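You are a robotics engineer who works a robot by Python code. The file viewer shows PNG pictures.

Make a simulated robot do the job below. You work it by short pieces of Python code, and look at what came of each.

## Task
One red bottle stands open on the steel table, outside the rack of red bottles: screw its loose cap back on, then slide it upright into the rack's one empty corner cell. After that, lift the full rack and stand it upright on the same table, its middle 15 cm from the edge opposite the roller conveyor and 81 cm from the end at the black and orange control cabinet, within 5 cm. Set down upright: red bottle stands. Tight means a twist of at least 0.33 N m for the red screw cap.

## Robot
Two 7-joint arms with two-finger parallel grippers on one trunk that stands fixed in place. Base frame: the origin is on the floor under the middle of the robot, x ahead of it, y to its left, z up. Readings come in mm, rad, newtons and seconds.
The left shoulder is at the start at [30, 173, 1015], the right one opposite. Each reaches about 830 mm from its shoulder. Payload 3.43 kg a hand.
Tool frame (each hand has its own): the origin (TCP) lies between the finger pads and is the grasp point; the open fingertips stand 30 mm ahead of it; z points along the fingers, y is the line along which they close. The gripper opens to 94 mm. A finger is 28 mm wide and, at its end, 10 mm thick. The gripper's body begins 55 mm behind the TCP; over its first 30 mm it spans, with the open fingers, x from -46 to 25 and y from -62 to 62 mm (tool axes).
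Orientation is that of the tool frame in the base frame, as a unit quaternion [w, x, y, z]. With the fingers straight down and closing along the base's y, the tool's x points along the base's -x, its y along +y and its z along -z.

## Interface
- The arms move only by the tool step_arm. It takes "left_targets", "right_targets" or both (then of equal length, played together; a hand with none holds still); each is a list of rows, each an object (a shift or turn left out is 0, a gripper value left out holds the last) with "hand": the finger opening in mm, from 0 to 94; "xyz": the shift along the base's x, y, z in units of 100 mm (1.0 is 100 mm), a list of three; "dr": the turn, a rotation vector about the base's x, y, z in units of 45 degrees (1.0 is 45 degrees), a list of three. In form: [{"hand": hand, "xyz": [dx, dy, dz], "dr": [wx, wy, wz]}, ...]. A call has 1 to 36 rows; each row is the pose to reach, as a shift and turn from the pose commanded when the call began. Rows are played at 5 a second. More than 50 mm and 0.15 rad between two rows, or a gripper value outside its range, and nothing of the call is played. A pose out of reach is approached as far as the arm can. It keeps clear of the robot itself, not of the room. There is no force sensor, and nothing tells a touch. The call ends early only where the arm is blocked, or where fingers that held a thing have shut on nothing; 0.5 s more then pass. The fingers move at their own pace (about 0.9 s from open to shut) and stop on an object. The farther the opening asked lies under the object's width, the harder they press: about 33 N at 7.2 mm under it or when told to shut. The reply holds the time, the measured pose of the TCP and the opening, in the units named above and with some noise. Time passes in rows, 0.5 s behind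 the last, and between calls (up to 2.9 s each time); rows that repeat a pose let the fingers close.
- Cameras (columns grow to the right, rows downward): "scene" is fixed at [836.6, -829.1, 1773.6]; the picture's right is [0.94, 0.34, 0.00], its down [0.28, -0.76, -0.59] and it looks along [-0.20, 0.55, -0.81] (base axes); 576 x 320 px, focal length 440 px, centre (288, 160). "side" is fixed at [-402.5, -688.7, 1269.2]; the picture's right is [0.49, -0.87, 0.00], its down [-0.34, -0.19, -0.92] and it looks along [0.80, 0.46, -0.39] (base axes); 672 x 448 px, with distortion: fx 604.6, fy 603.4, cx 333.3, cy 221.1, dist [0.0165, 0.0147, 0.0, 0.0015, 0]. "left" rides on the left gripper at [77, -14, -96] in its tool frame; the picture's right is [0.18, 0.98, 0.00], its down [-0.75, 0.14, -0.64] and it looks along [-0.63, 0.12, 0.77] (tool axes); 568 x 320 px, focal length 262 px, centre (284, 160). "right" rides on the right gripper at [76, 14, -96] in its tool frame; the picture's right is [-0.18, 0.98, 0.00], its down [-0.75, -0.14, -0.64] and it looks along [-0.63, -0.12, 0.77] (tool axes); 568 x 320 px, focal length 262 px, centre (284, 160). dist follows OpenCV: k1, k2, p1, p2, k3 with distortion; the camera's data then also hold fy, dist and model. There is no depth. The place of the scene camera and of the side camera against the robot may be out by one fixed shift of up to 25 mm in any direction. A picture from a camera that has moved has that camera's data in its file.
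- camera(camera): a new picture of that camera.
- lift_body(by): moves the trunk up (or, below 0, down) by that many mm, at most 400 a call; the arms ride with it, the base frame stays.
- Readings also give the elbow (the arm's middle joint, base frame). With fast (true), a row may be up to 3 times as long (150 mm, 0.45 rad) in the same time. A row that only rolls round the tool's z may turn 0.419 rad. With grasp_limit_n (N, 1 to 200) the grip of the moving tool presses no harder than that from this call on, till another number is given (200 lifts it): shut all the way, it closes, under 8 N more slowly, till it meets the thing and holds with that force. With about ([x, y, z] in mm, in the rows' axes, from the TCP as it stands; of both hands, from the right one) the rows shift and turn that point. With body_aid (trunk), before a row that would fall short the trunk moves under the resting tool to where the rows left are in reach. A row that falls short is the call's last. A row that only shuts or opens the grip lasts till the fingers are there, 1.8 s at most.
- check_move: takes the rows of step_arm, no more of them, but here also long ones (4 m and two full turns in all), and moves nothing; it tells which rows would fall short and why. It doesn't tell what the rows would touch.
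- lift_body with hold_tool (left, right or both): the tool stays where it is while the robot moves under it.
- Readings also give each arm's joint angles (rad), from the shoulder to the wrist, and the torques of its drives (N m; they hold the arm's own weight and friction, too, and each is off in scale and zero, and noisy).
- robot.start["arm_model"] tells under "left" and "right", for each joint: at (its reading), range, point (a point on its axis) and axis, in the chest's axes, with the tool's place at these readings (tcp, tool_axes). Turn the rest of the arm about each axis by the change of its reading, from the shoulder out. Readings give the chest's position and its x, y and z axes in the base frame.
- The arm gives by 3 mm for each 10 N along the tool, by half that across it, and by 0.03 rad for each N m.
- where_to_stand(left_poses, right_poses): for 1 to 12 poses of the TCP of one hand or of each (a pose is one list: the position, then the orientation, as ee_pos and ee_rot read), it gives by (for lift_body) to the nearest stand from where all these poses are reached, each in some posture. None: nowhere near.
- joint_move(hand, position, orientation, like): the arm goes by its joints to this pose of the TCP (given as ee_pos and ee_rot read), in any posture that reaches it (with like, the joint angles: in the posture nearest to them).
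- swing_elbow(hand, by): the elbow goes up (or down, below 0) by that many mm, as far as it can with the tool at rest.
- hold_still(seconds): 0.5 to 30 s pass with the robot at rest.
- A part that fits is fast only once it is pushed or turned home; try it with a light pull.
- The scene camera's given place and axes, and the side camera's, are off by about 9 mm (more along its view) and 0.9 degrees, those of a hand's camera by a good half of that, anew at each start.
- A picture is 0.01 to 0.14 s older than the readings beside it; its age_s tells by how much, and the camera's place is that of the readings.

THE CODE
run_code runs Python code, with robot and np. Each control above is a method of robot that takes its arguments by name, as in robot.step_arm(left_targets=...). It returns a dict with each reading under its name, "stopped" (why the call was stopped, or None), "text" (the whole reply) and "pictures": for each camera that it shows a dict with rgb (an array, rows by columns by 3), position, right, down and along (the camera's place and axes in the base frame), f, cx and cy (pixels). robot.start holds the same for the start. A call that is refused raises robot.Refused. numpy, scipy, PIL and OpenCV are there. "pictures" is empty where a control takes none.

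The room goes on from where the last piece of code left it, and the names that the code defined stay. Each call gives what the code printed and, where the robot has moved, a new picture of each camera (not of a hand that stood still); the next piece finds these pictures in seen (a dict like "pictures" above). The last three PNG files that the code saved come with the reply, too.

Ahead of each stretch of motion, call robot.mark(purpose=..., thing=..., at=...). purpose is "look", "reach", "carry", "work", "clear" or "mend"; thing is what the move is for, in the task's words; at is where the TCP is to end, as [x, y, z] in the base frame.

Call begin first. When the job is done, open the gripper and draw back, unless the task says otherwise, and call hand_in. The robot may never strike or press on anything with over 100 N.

Request:
begin()

```text
The code runs in /workdir/runs/start0.
time: 0.0
left_ee_pos: [501.8, -13.8, 1010.7]
left_ee_rot: [0.001, -0.001, 1.0, 0.0]
left_width: 93.6
left_joint angles: [-0.585, 0.757, -0.183, 1.234, -0.195, 1.316, 0.506]
left_joint torques: [-4.74, -15.09, 1.22, -6.32, 0.02, -0.06, 0.04]
left_elbow: [238.5, 123.6, 1256.2]
right_ee_pos: [389.6, -330.6, 1088.2]
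right_ee_rot: [-0.001, 0.0, 1.0, 0.0]
right_width: 94.2
right_joint angles: [0.159, 0.089, 0.014, 1.611, -0.353, 1.4, -0.093]
right_joint torques: [-3.48, -7.73, 1.77, -4.05, -0.02, 0.02, -0.02]
right_elbow: [95.3, -289.6, 1310.1]
trunk travel left (down, up): [-132.0, 278.0]
chest position: [0.4, 0.6, 1015.5]
chest axes: [[1.0, 0.0, 0.0], [0.0, 1.0, 0.0], [0.0, 0.0, 1.0]]
at 0 s; pictures: scene, right, left, side
```

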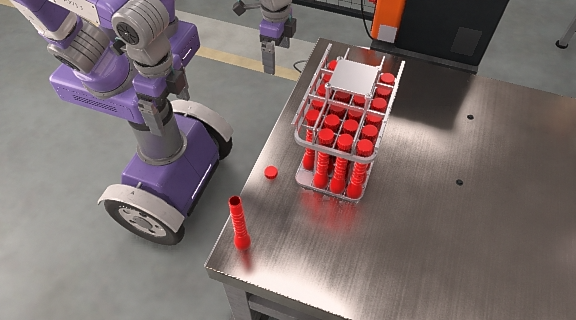

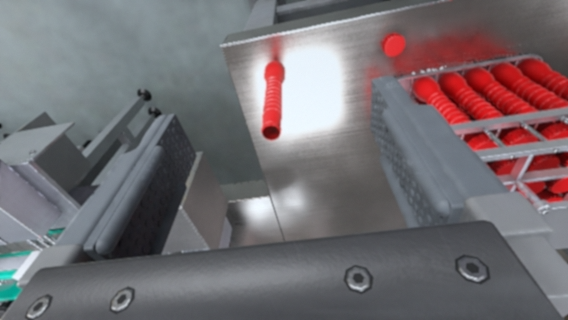

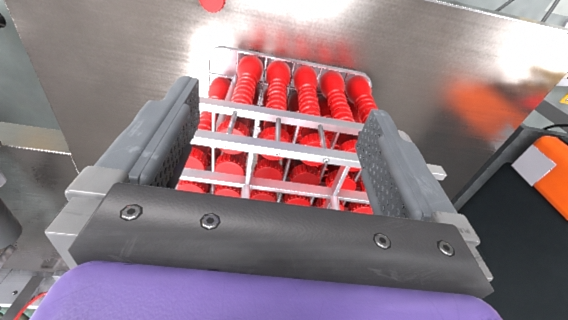

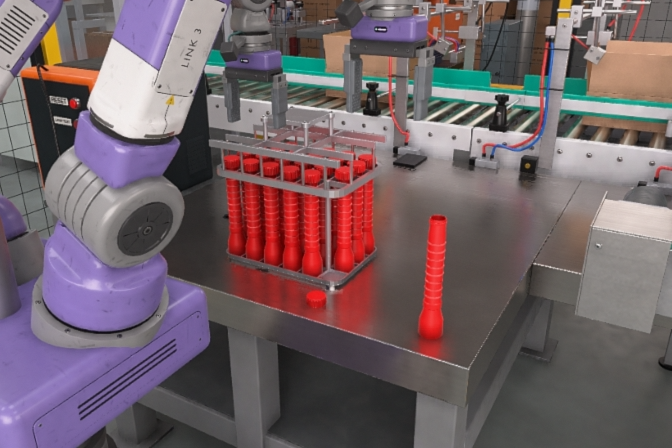

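```python
import numpy as np, cv2
from PIL import Image
S=robot.start
print(S.keys())
for k,p in S['pictures'].items():
    print(k,{a:(b if a!='rgb' else b.shape) for a,b in p.items()})
print(S['arm_model'])
def save(p,name,box=None,sc=3):
    im=Image.fromarray(p['rgb'] if isinstance(p,dict) else p)
    if box: im=im.crop(box)
    im=im.resize((int(im.width*sc),int(im.height*sc)),Image.BICUBIC)
    im.save(name)
save(S['pictures']['scene'],'a.png',(190,20,430,300),5)
save(S['pictures']['side'],'b.png',(190,90,490,390),4)
save(S['pictures']['left'],'c.png',(160,0,420,220),5)
```

```text
dict_keys(['stopped', 'text', 'time', 'left_ee_pos', 'left_ee_rot', 'left_width', 'left_joint angles', 'left_joint torques', 'left_elbow', 'right_ee_pos', 'right_ee_rot', 'right_width', 'right_joint angles', 'right_joint torques', 'right_elbow', 'trunk travel left (down, up)', 'chest position', 'chest axes', 'pictures', 'arm_model'])
scene {'position': array([ 836.6, -829.1, 1773.6]), 'right': array([0.9388, 0.3446, 0.    ]), 'down': array([ 0.2788, -0.7596, -0.5875]), 'along': array([-0.2024,  0.5516, -0.8092]), 'f': 439.6, 'cx': 288.0, 'cy': 160.0, 'age_s': 0.029, 'rgb': (320, 576, 3)}
right {'position': array([ 313.1, -317.5, 1184. ]), 'right': array([1.839e-01, 9.829e-01, 4.000e-04]), 'down': array([ 0.7533, -0.1412,  0.6424]), 'along': array([ 0.6316, -0.1178, -0.7664]), 'f': 262.5, 'cx': 284.0, 'cy': 160.0, 'age_s': 0.035, 'rgb': (320, 568, 3)}
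left {'position': array([ 426.2,  -29.2, 1107.3]), 'right': array([-0.185 ,  0.9828,  0.0012]), 'down': array([0.7535, 0.141 , 0.6421]), 'along': array([ 0.631 ,  0.1197, -0.7666]), 'f': 262.5, 'cx': 284.0, 'cy': 160.0, 'age_s': 0.043, 'rgb': (320, 568, 3)}
side {'position': array([-402.5, -688.7, 1269.2]), 'right': array([ 0.4939, -0.8695,  0.    ]), 'down': array([-0.3374, -0.1917, -0.9216]), 'along': array([ 0.8014,  0.4552, -0.388 ]), 'f': 604.6, 'cx': 333.3, 'cy': 221.1, 'fy': 603.4, 'dist': array([0.0165, 0.0147, 0.    , 0.0015, 0.    ]), 'model': 'radial', 'age_s': 0.043, 'rgb': (448, 672, 3)}
{'left': {'at': [-0.58434, 0.75747, -0.18291, 1.23325, -0.19618, 1.31668, 0.5058], 'range': [[-2.25147, 2.25147], [-1.46608, 2.05949], [-2.56563, 2.56563], [0.03491, 2.56563], [-2.86234, 2.86234], [-2.00713, 2.00713], [-3.00197, 3.00197]], 'point': [[30.0, 119.2, -148.5], [30.0, 173.4, 0.0], [85.4, 163.1, 78.6], [239.5, 122.7, 242.4], [331.1, 79.8, 252.2], [502.5, -15.0, 201.3], [502.5, -15.0, 131.3]], 'axis': [[0.0, 0.3429, 0.9394], [0.5517, 0.7835, -0.286], [-0.573, 0.1069, -0.8126], [0.4322, 0.8818, -0.1888], [-0.8468, 0.4689, 0.2512], [0.4844, 0.8749, 0.0], [-0.0001, 0.0001, 1.0]], 'slides': [False, False, False, False, False, False, False], 'tcp': [502.5, -15.1, -3.7], 'tool_axes': [[-1.0, -0.0001, -0.0001], [-0.0001, 1.0, -0.0001], [0.0001, -0.0001, -1.0]]}, 'right': {'at': [0.15952, 0.08919, 0.01309, 1.61042, -0.35256, 1.39975, -0.0932], 'range': [[-2.25147, 2.25147], [-1.46608, 2.05949], [-2.56563, 2.56563], [0.03491, 2.56563], [-2.86234, 2.86234], [-2.00713, 2.00713], [-3.00197, 3.00197]], 'point': [[30.0, -119.2, -148.5], [30.0, -173.4, 0.0], [38.5, -207.8, 90.0], [93.3, -291.6, 295.4], [191.3, -313.1, 312.0], [389.8, -331.6, 277.5], [389.8, -331.6, 207.5]], 'axis':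 [[0.0, 0.3429, -0.9394], [0.1588, 0.9275, 0.3386], [0.088, -0.3548, 0.9308], [0.1459, 0.9289, 0.3403], [0.9811, -0.0917, -0.1703], [0.0931, 0.9957, 0.0001], [0.0, 0.0001, -1.0]], 'slides': [False, False, False, False, False, False, False], 'tcp': [389.8, -331.6, 72.5], 'tool_axes': [[-1.0, 0.0, 0.0], [0.0, 1.0, 0.0001], [0.0, 0.0001, -1.0]]}}
at 0 s; pictures: a.png, b.png, c.png
```

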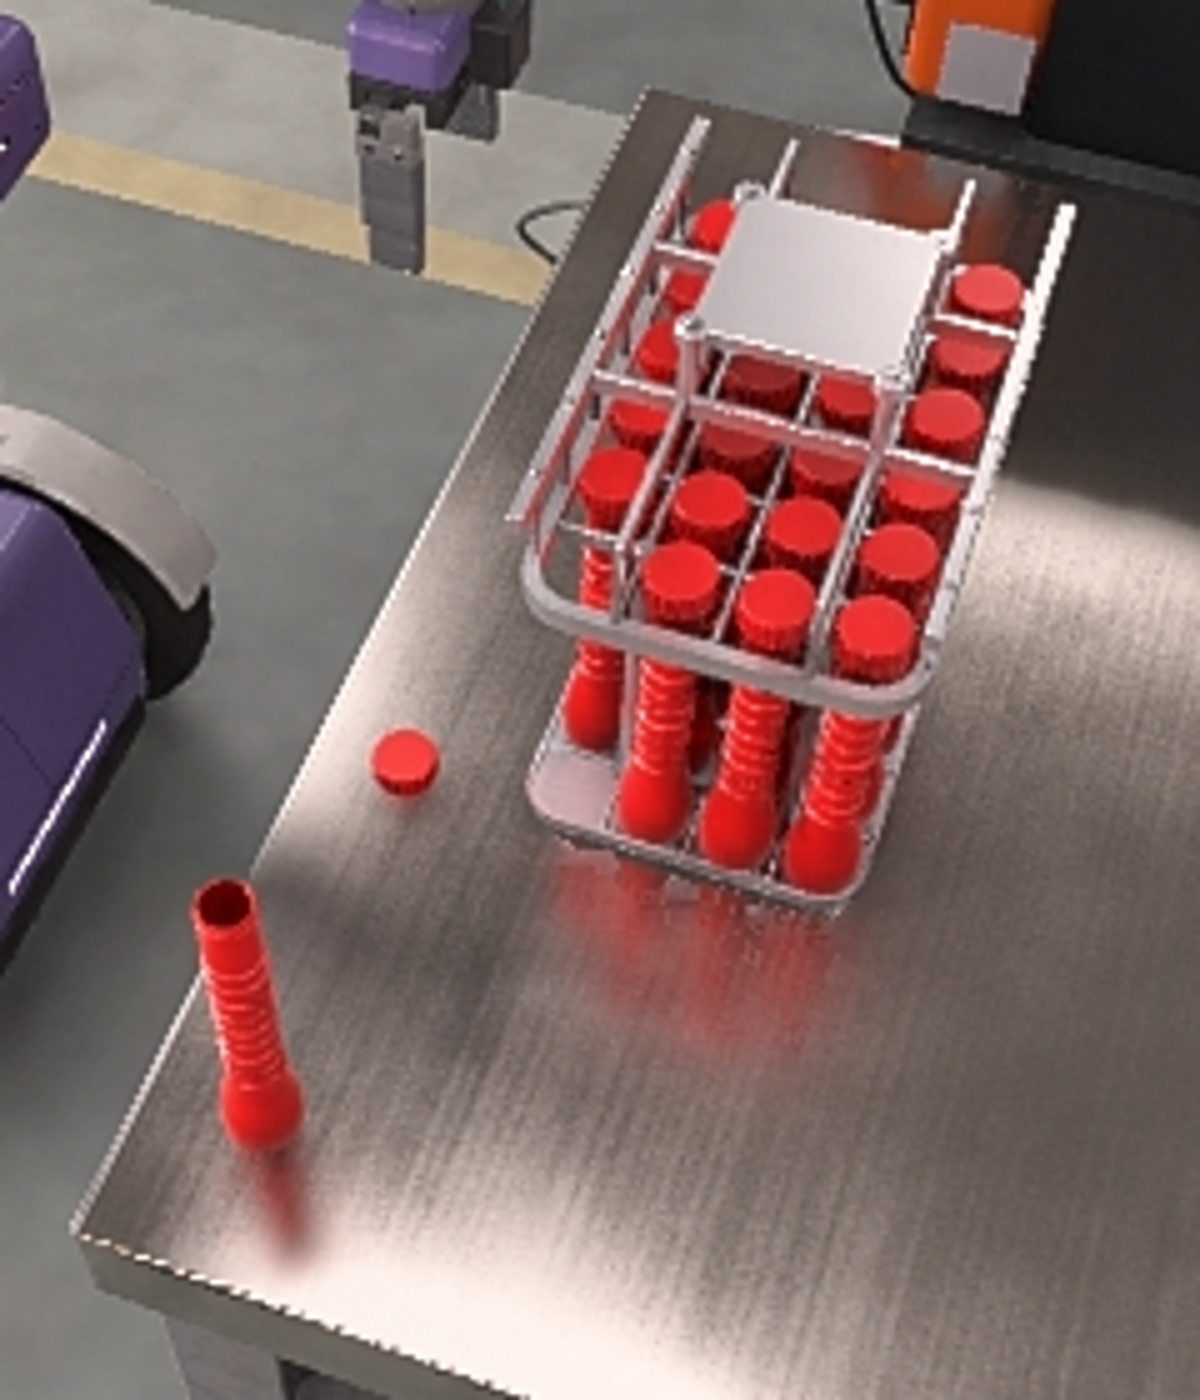

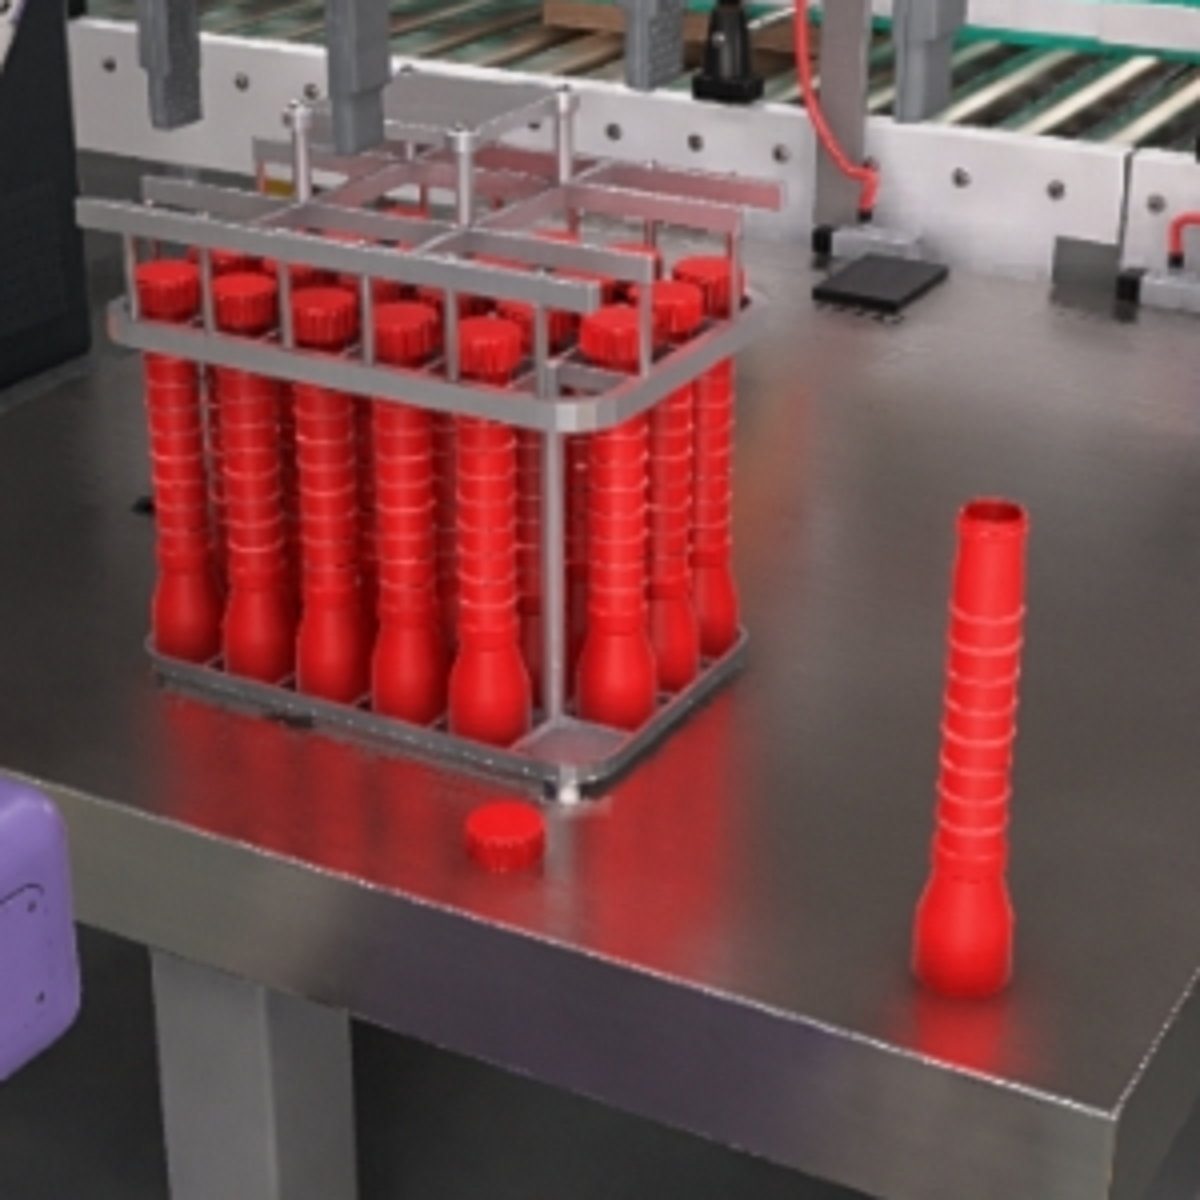

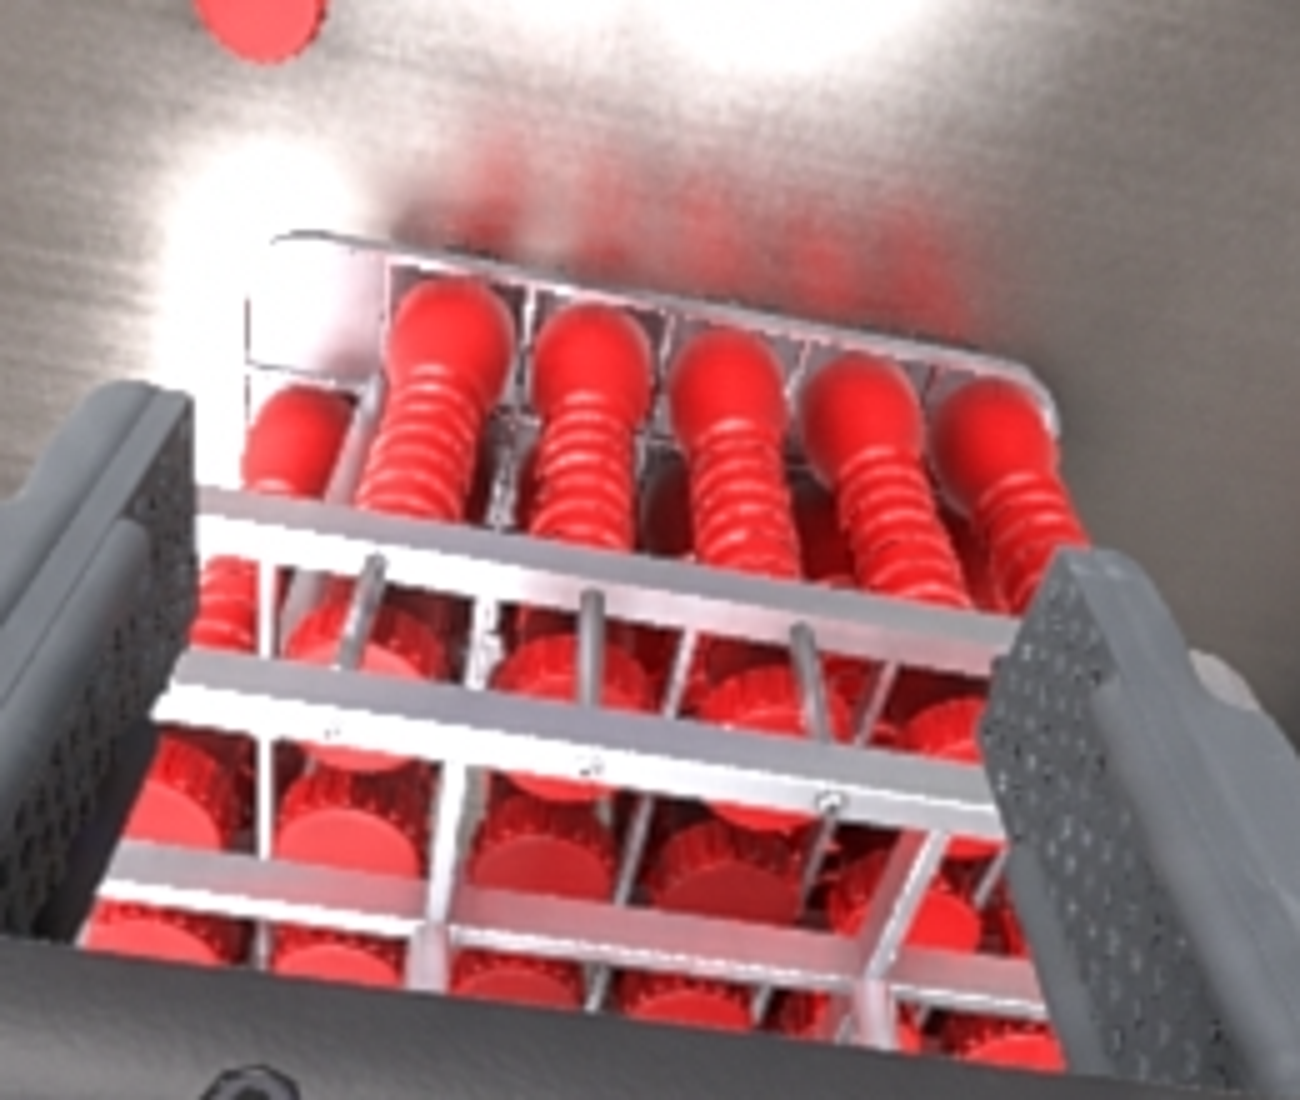

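```python
from scipy.spatial.transform import Rotation as Rot
from scipy.optimize import least_squares
def avg(cam,n=6):
    ps=[robot.camera(camera=cam)['pictures'][cam] for _ in range(n)]
    p=dict(ps[0]); p['rgb']=np.mean([q['rgb'].astype(float) for q in ps],0).round().astype(np.uint8)
    for k in ['position','right','down','along']: p[k]=np.mean([q[k] for q in ps],0)
    return p
def Rm(p):
    M=np.array([p['right'],p['down'],p['along']]); u,s,v=np.linalg.svd(M); return u@v
def Kd(p):
    return np.array([[p['f'],0,p['cx']],[0,p.get('fy',p['f']),p['cy']],[0,0,1.]]), np.array(p.get('dist',np.zeros(5)),float)
def ray(p,uv):
    K,d=Kd(p); n=cv2.undistortPoints(np.array([[uv]],float),K,d)[0,0]
    v=Rm(p).T@np.array([n[0],n[1],1]); return np.array(p['position'],float),v/np.linalg.norm(v)
def proj(p,X):
    K,d=Kd(p); X=np.atleast_2d(np.array(X,float)); c=(X-p['position'])@Rm(p).T
    return cv2.projectPoints(c,np.zeros(3),np.zeros(3),K,d)[0][:,0,:]
def onz(p,uv,z):
    o,v=ray(p,uv); return o+v*(z-o[2])/v[2]
def tri(obs):
    A=np.zeros((3,3));b=np.zeros(3);rs=[ray(p,uv) for p,uv in obs]
    for o,v in rs:
        M=np.eye(3)-np.outer(v,v);A+=M;b+=M@o
    X=np.linalg.solve(A,b)
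    return X.round(1),[round(float(np.linalg.norm(np.cross(X-o,v))),1) for o,v in rs]
P0={c:avg(c) for c in ['scene','side','left','right']}
np.set_printoptions(suppress=True,precision=3)
def grid(p,name,box,sc,step=10,pts=None,lines=None,gam=1):
    rgb=p['rgb'] if isinstance(p,dict) else p
    im=Image.fromarray(rgb).crop(box); im=np.array(im.resize((int(im.width*sc),int(im.height*sc)),Image.BICUBIC))
    if gam!=1: im=(255*(im/255.)**gam).astype(np.uint8)
    for x in range((box[0]//step+1)*step,box[2],step):
        X=int((x-box[0])*sc); cv2.line(im,(X,0),(X,10),(0,255,255),1); cv2.putText(im,str(x),(X-12,22),0,0.4,(255,255,0),1)
    for y in range((box[1]//step+1)*step,box[3],step):
        Y=int((y-box[1])*sc); cv2.line(im,(0,Y),(10,Y),(0,255,255),1); cv2.putText(im,str(y),(12,Y+4),0,0.4,(255,255,0),1)
    if pts is not None:
        for u,v in pts: cv2.circle(im,(int((u-box[0])*sc),int((v-box[1])*sc)),2,(0,255,0),-1)
    if lines is not None:
        for L in lines:
            cv2.polylines(im,[((np.array(L)-box[:2])*sc).round().astype(np.int32)],False,(0,255,0),1,cv2.LINE_AA)
    Image.fromarray(im).save(name)
grid(P0['right'],'a.png',(200,0,568,230),4,20)
grid(P0['left'],'b.png',(0,0,568,320),2.6,20)
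grid(P0['side'],'c.png',(0,0,672,448),2.2,20)
for c in P0: print(c,P0[c]['position'])
```

```text
scene [ 836.6 -829.1 1773.6]
side [-402.5 -688.7 1269.2]
left [ 426.2  -29.2 1107.3]
right [ 313.1 -317.5 1184. ]
at 0 s; pictures: a.png, b.png, c.png
```

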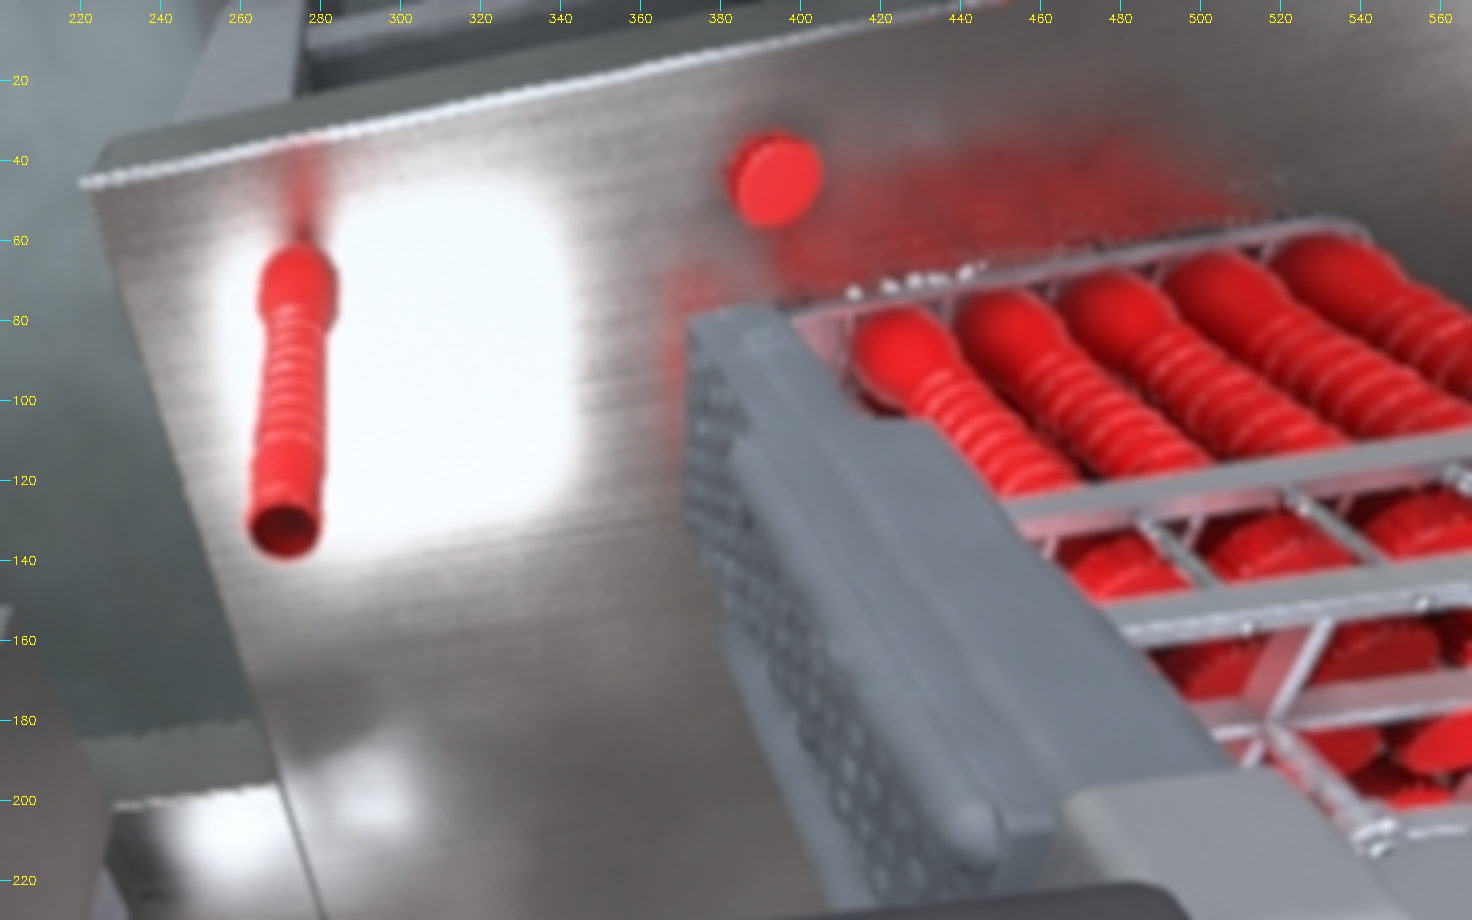

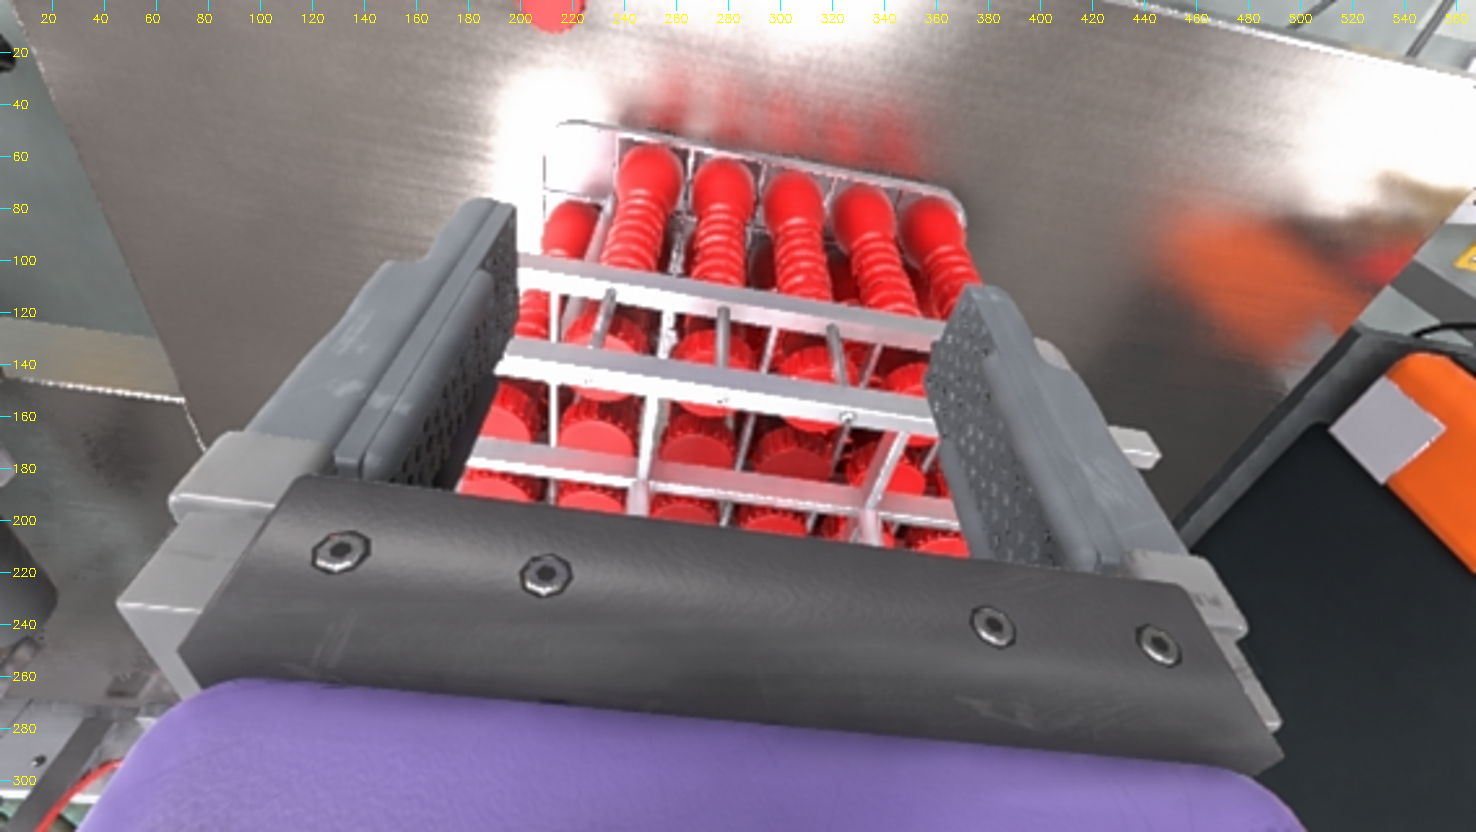

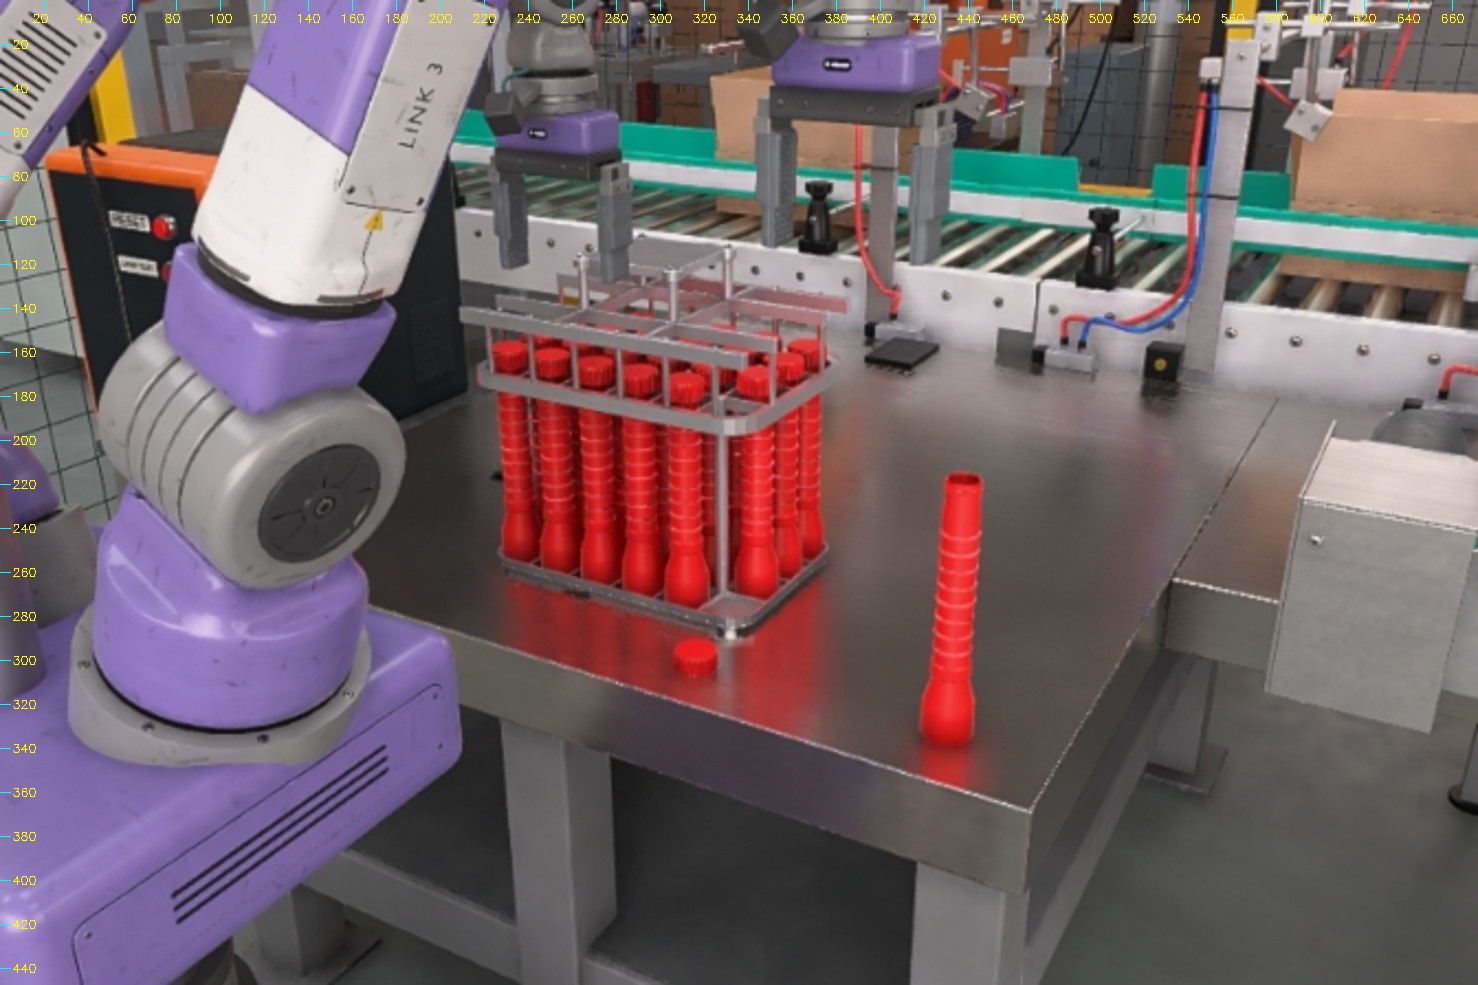

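```python
grid(P0['scene'],'a.png',(280,30,420,210),8,10)
grid(P0['side'],'b.png',(200,100,400,210),7.5,10)
grid(P0['scene'],'c.png',(110,0,300,150),8,10)
```

```text
at 0 s; pictures: a.png, b.png, c.png
```

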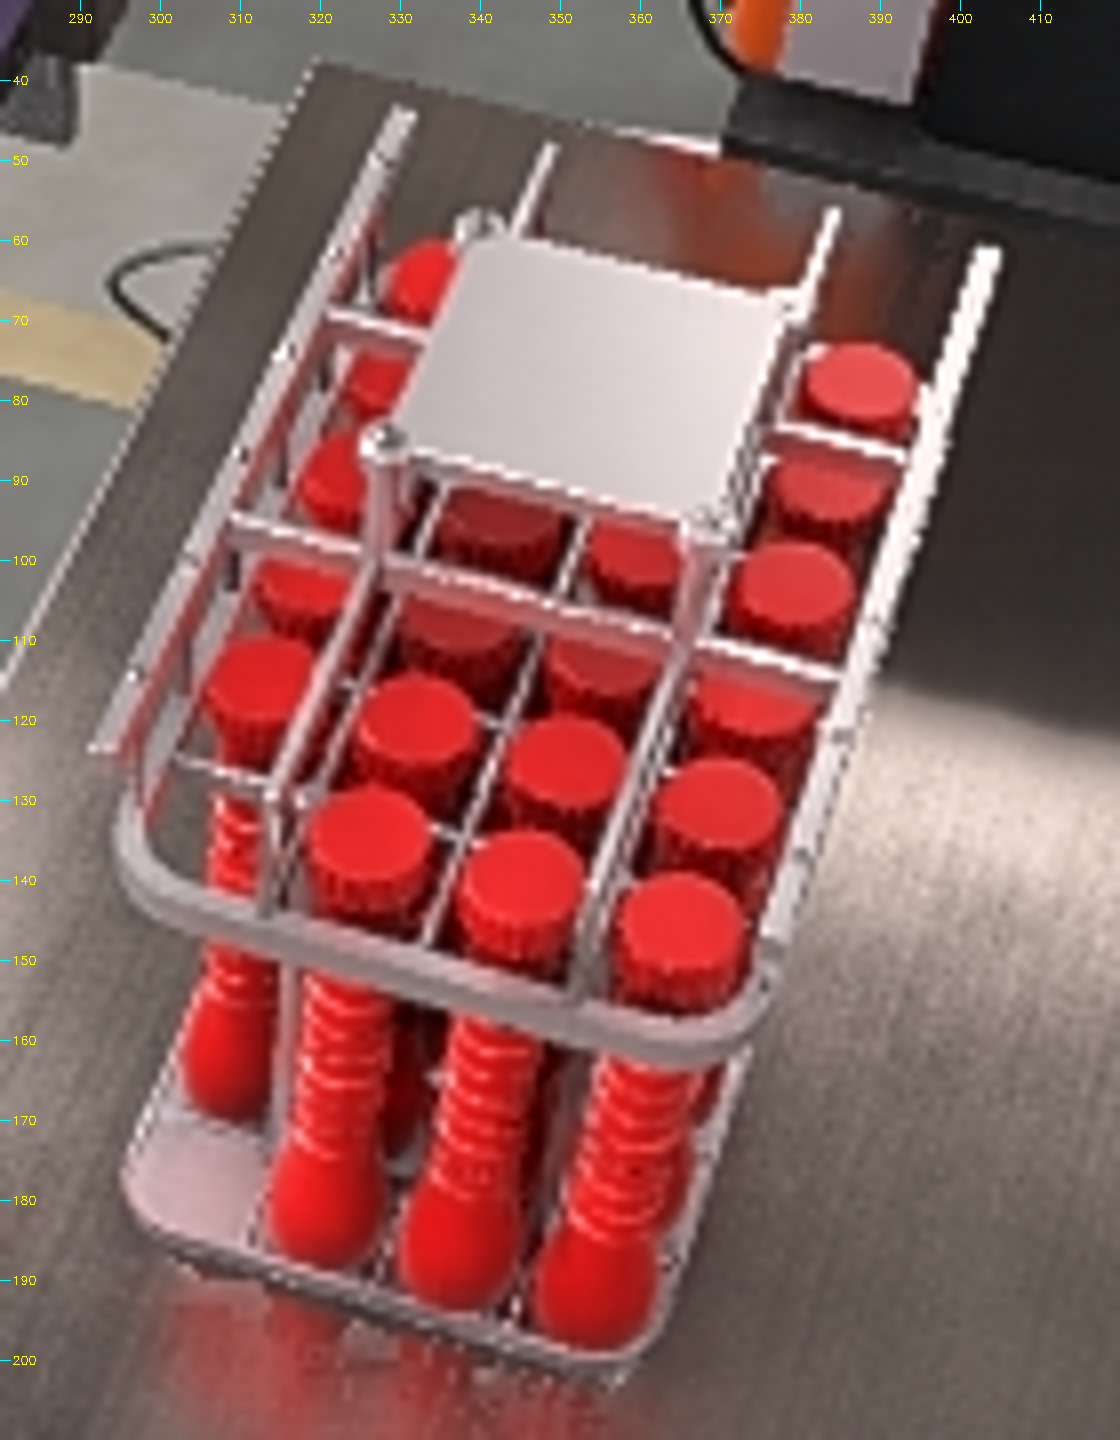

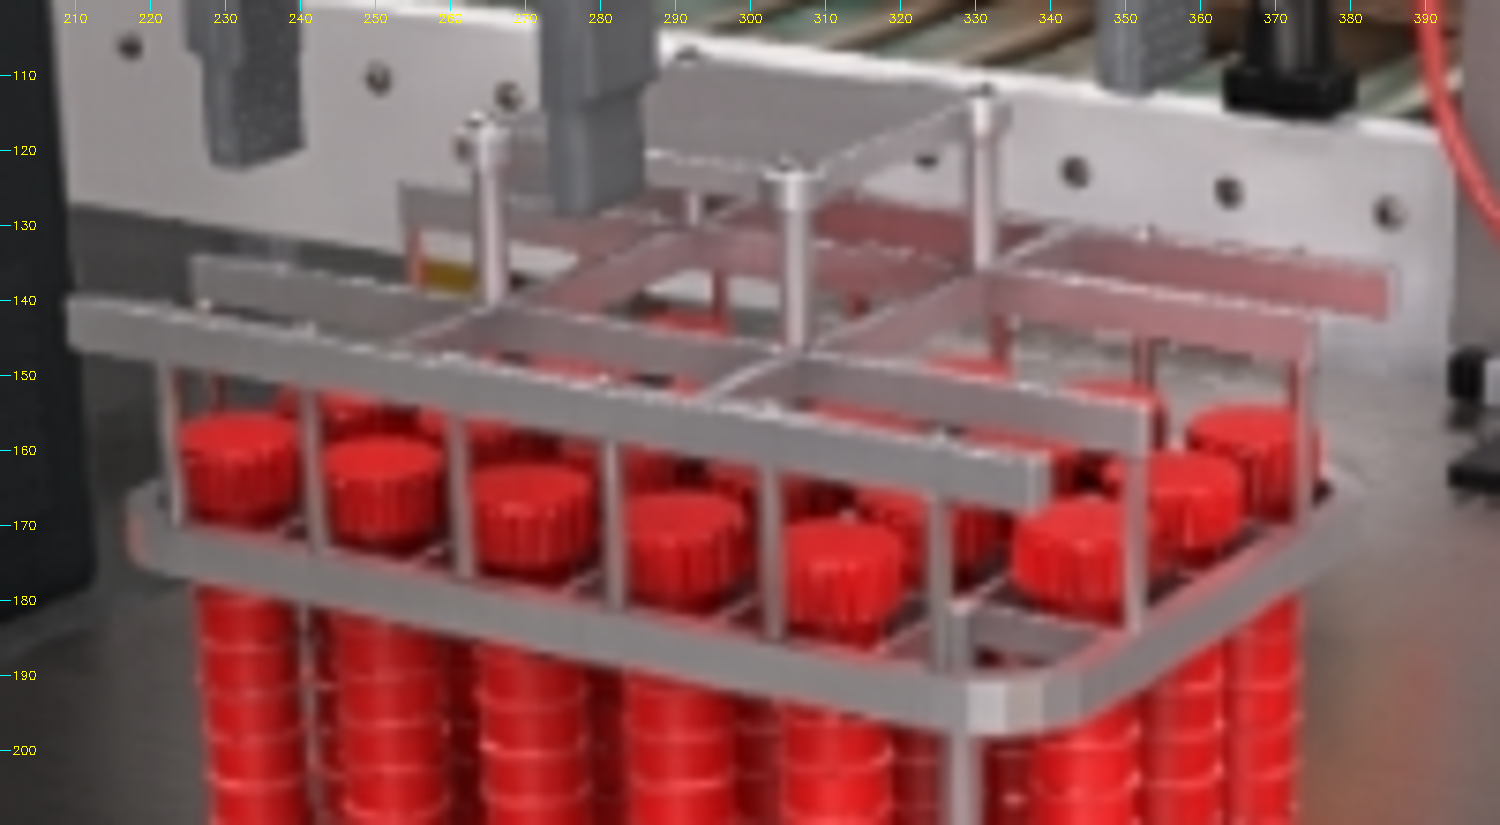

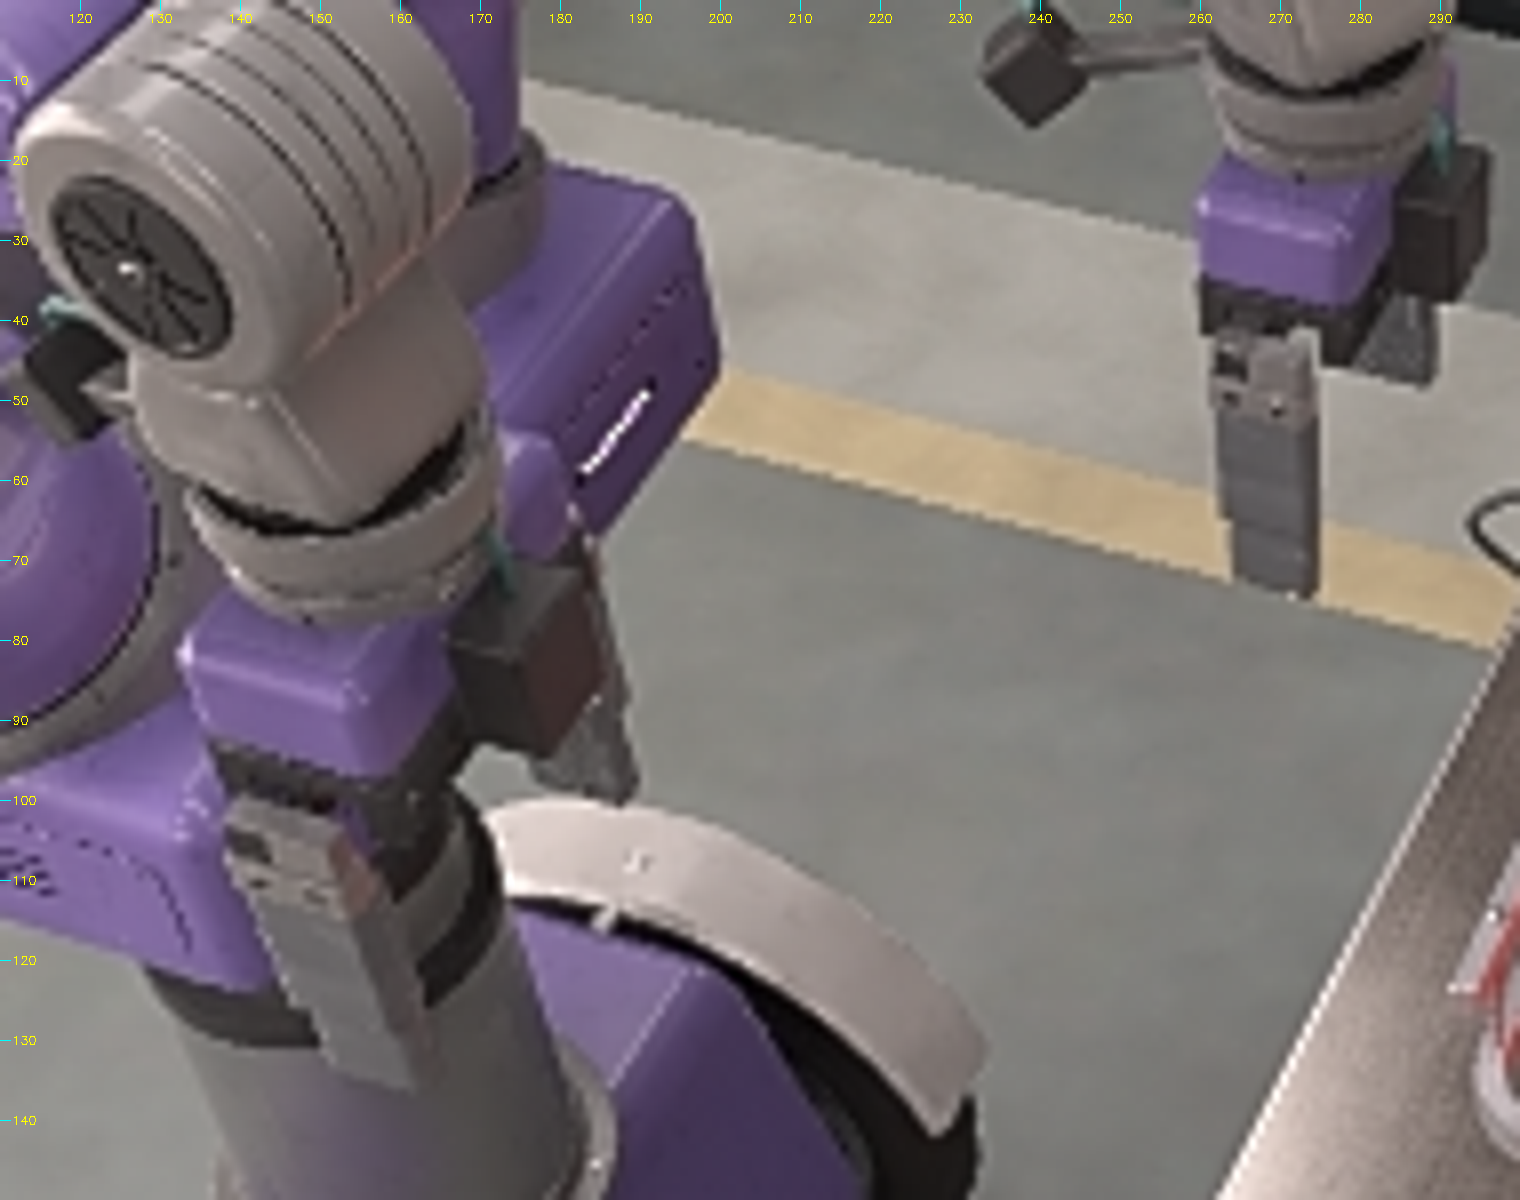

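```python
sc_=lambda x,y:(280+x/8,30+y/8)
sd_=lambda x,y:(200+x/7.5,100+y/7.5)
rt_=lambda x,y:(200+x/4,y/4)
lf_=lambda x,y:(160+x/5,y/5)
OB={
'tcorner':{'scene':(205,266.4),'side':(468.3,369.0),'right':(221,45.8)},
'mouth':{'scene':(235,200.6),'side':(438.25,217.75),'right':(271,132.5)},
'cap':{'scene':(271,171.4),'side':(316,295.25),'right':(394.7,46.2)},
'postNR':{'scene':sc_(385,437),'side':sd_(790,165),'right':rt_(1378,835)},
'postFR':{'scene':sc_(706,521),'side':sd_(984,90)},
'postNL':{'scene':sc_(479,224),'side':sd_(482,120)},
'postFL':{'scene':sc_(790,300),'side':sd_(688,52)},
'bar0R':{'scene':sc_(103,750),'side':sd_(1040,455)},
'bar0L':{'scene':sc_(403,108),'side':sd_(78,297),'left':(1160/2.6,458/2.6)},
'bar1R':{'scene':sc_(272,799),'side':sd_(1145,404)},
'bar1L':{'scene':sc_(552,143),'side':sd_(195,257)},
'bar2L':{'scene':sc_(835,207),'side':sd_(404,182)},
'bar3R':{'scene':sc_(768,945),'side':sd_(1395,262)},
'c01':{'scene':sc_(263,679),'side':sd_(842,540)},
'c10':{'scene':sc_(370,833),'side':sd_(1080,520)},
'c20':{'scene':sc_(522,877),'side':sd_(1178,470)},
'c30':{'scene':sc_(682,920),'side':sd_(1254,424)},
'rv1':{'scene':sc_(185,555),'side':sd_(768,405),'left':lf_(333,733),'right':rt_(1247,628)},
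'rv2':{'scene':sc_(238,455),'side':sd_(607,382),'left':lf_(590,767),'right':rt_(1425,603)},
'rv3':{'scene':sc_(283,355),'side':sd_(453,354),'left':lf_(830,802)},
}
for k,o in OB.items():
    print(k,*tri([(P0[c],uv) for c,uv in o.items()]), tri([(P0[c],uv) for c,uv in o.items() if c in('scene','side')])[0])
tips=[]
for h in ['left','right']:
    p=np.array(S[h+'_ee_pos'])
    for sy in (-1,1):
        for dy in (47,57):
            for dx in (-14,14):
                tips.append(p+[dx,sy*dy,-30])
grid(P0['scene'],'a.png',(110,0,300,150),8,10,pts=proj(P0['scene'],tips))
grid(P0['side'],'b.png',(200,0,440,140),6,10,pts=proj(P0['side'],tips))
grid(P0['left'],'l.png',(100,50,468,210),4,20,pts=proj(P0['left'],tips[:8]))
grid(P0['right'],'r.png',(100,50,468,210),4,20,pts=proj(P0['right'],tips[8:]))
Image.fromarray(np.vstack([np.array(Image.open('l.png')),np.array(Image.open('r.png'))])).save('c.png')
import os; os.remove('l.png'); os.remove('r.png')
```

```text
tcorner [ 456.2 -467.8  631.9] [5.9, 2.4, 7.2] [ 461.3 -465.   629.9]
mouth [ 527.2 -370.6  866.2] [6.1, 2.8, 7.8] [ 532.2 -367.3  866.6]
cap [ 516.4 -126.9  648.4] [6.7, 3.0, 9.0] [ 521.  -122.6  648.9]
postNR [648.9 -23.3 965.9] [5.3, 4.6, 9.0] [650.6 -22.5 971. ]
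postFR [756.7 -23.9 971.5] [1.0, 1.0] [756.7 -23.9 971.5]
postNL [651.2  83.5 972.2] [1.9, 1.9] [651.2  83.5 972.2]
postFL [758.5  82.9 972. ] [2.0, 2.0] [758.5  82.9 972. ]
bar0R [ 594.8 -134.2  918. ] [0.2, 0.2] [ 594.8 -134.2  918. ]
bar0L [590.5 186.9 914.2] [12.1, 4.2, 15.6] [595.3 193.3 919.3]
bar1R [ 651.9 -134.8  917.4] [0.4, 0.4] [ 651.9 -134.8  917.4]
bar1L [652.  195.2 918. ] [3.2, 3.2] [652.  195.2 918. ]
bar2L [757.7 194.9 919.1] [3.5, 3.5] [757.7 194.9 919.1]
bar3R [ 812.5 -136.3  919. ] [1.7, 1.7] [ 812.5 -136.3  919. ]
c01 [623.9 -53.1 874.8] [2.4, 2.4] [623.9 -53.1 874.8]
c10 [ 677.2 -101.   872. ] [0.7, 0.7] [ 677.2 -101.   872. ]
c20 [ 729.8 -104.1  873.6] [1.6, 1.6] [ 729.8 -104.1  873.6]
c30 [ 783.2 -102.5  873.1] [1.2, 1.2] [ 783.2 -102.5  873.1]
rv1 [588.  -53.1 916.2] [9.1, 5.1, 8.4, 6.7] [593.2 -49.5 921. ]
rv2 [588.3  -1.6 915.3] [9.6, 4.8, 9.5, 4.6] [594.3   3.3 919.3]
rv3 [587.7  48.7 917.9] [9.3, 3.3, 11.9] [593.6  54.7 920.1]
at 0 s; pictures: a.png, b.png, c.png
```

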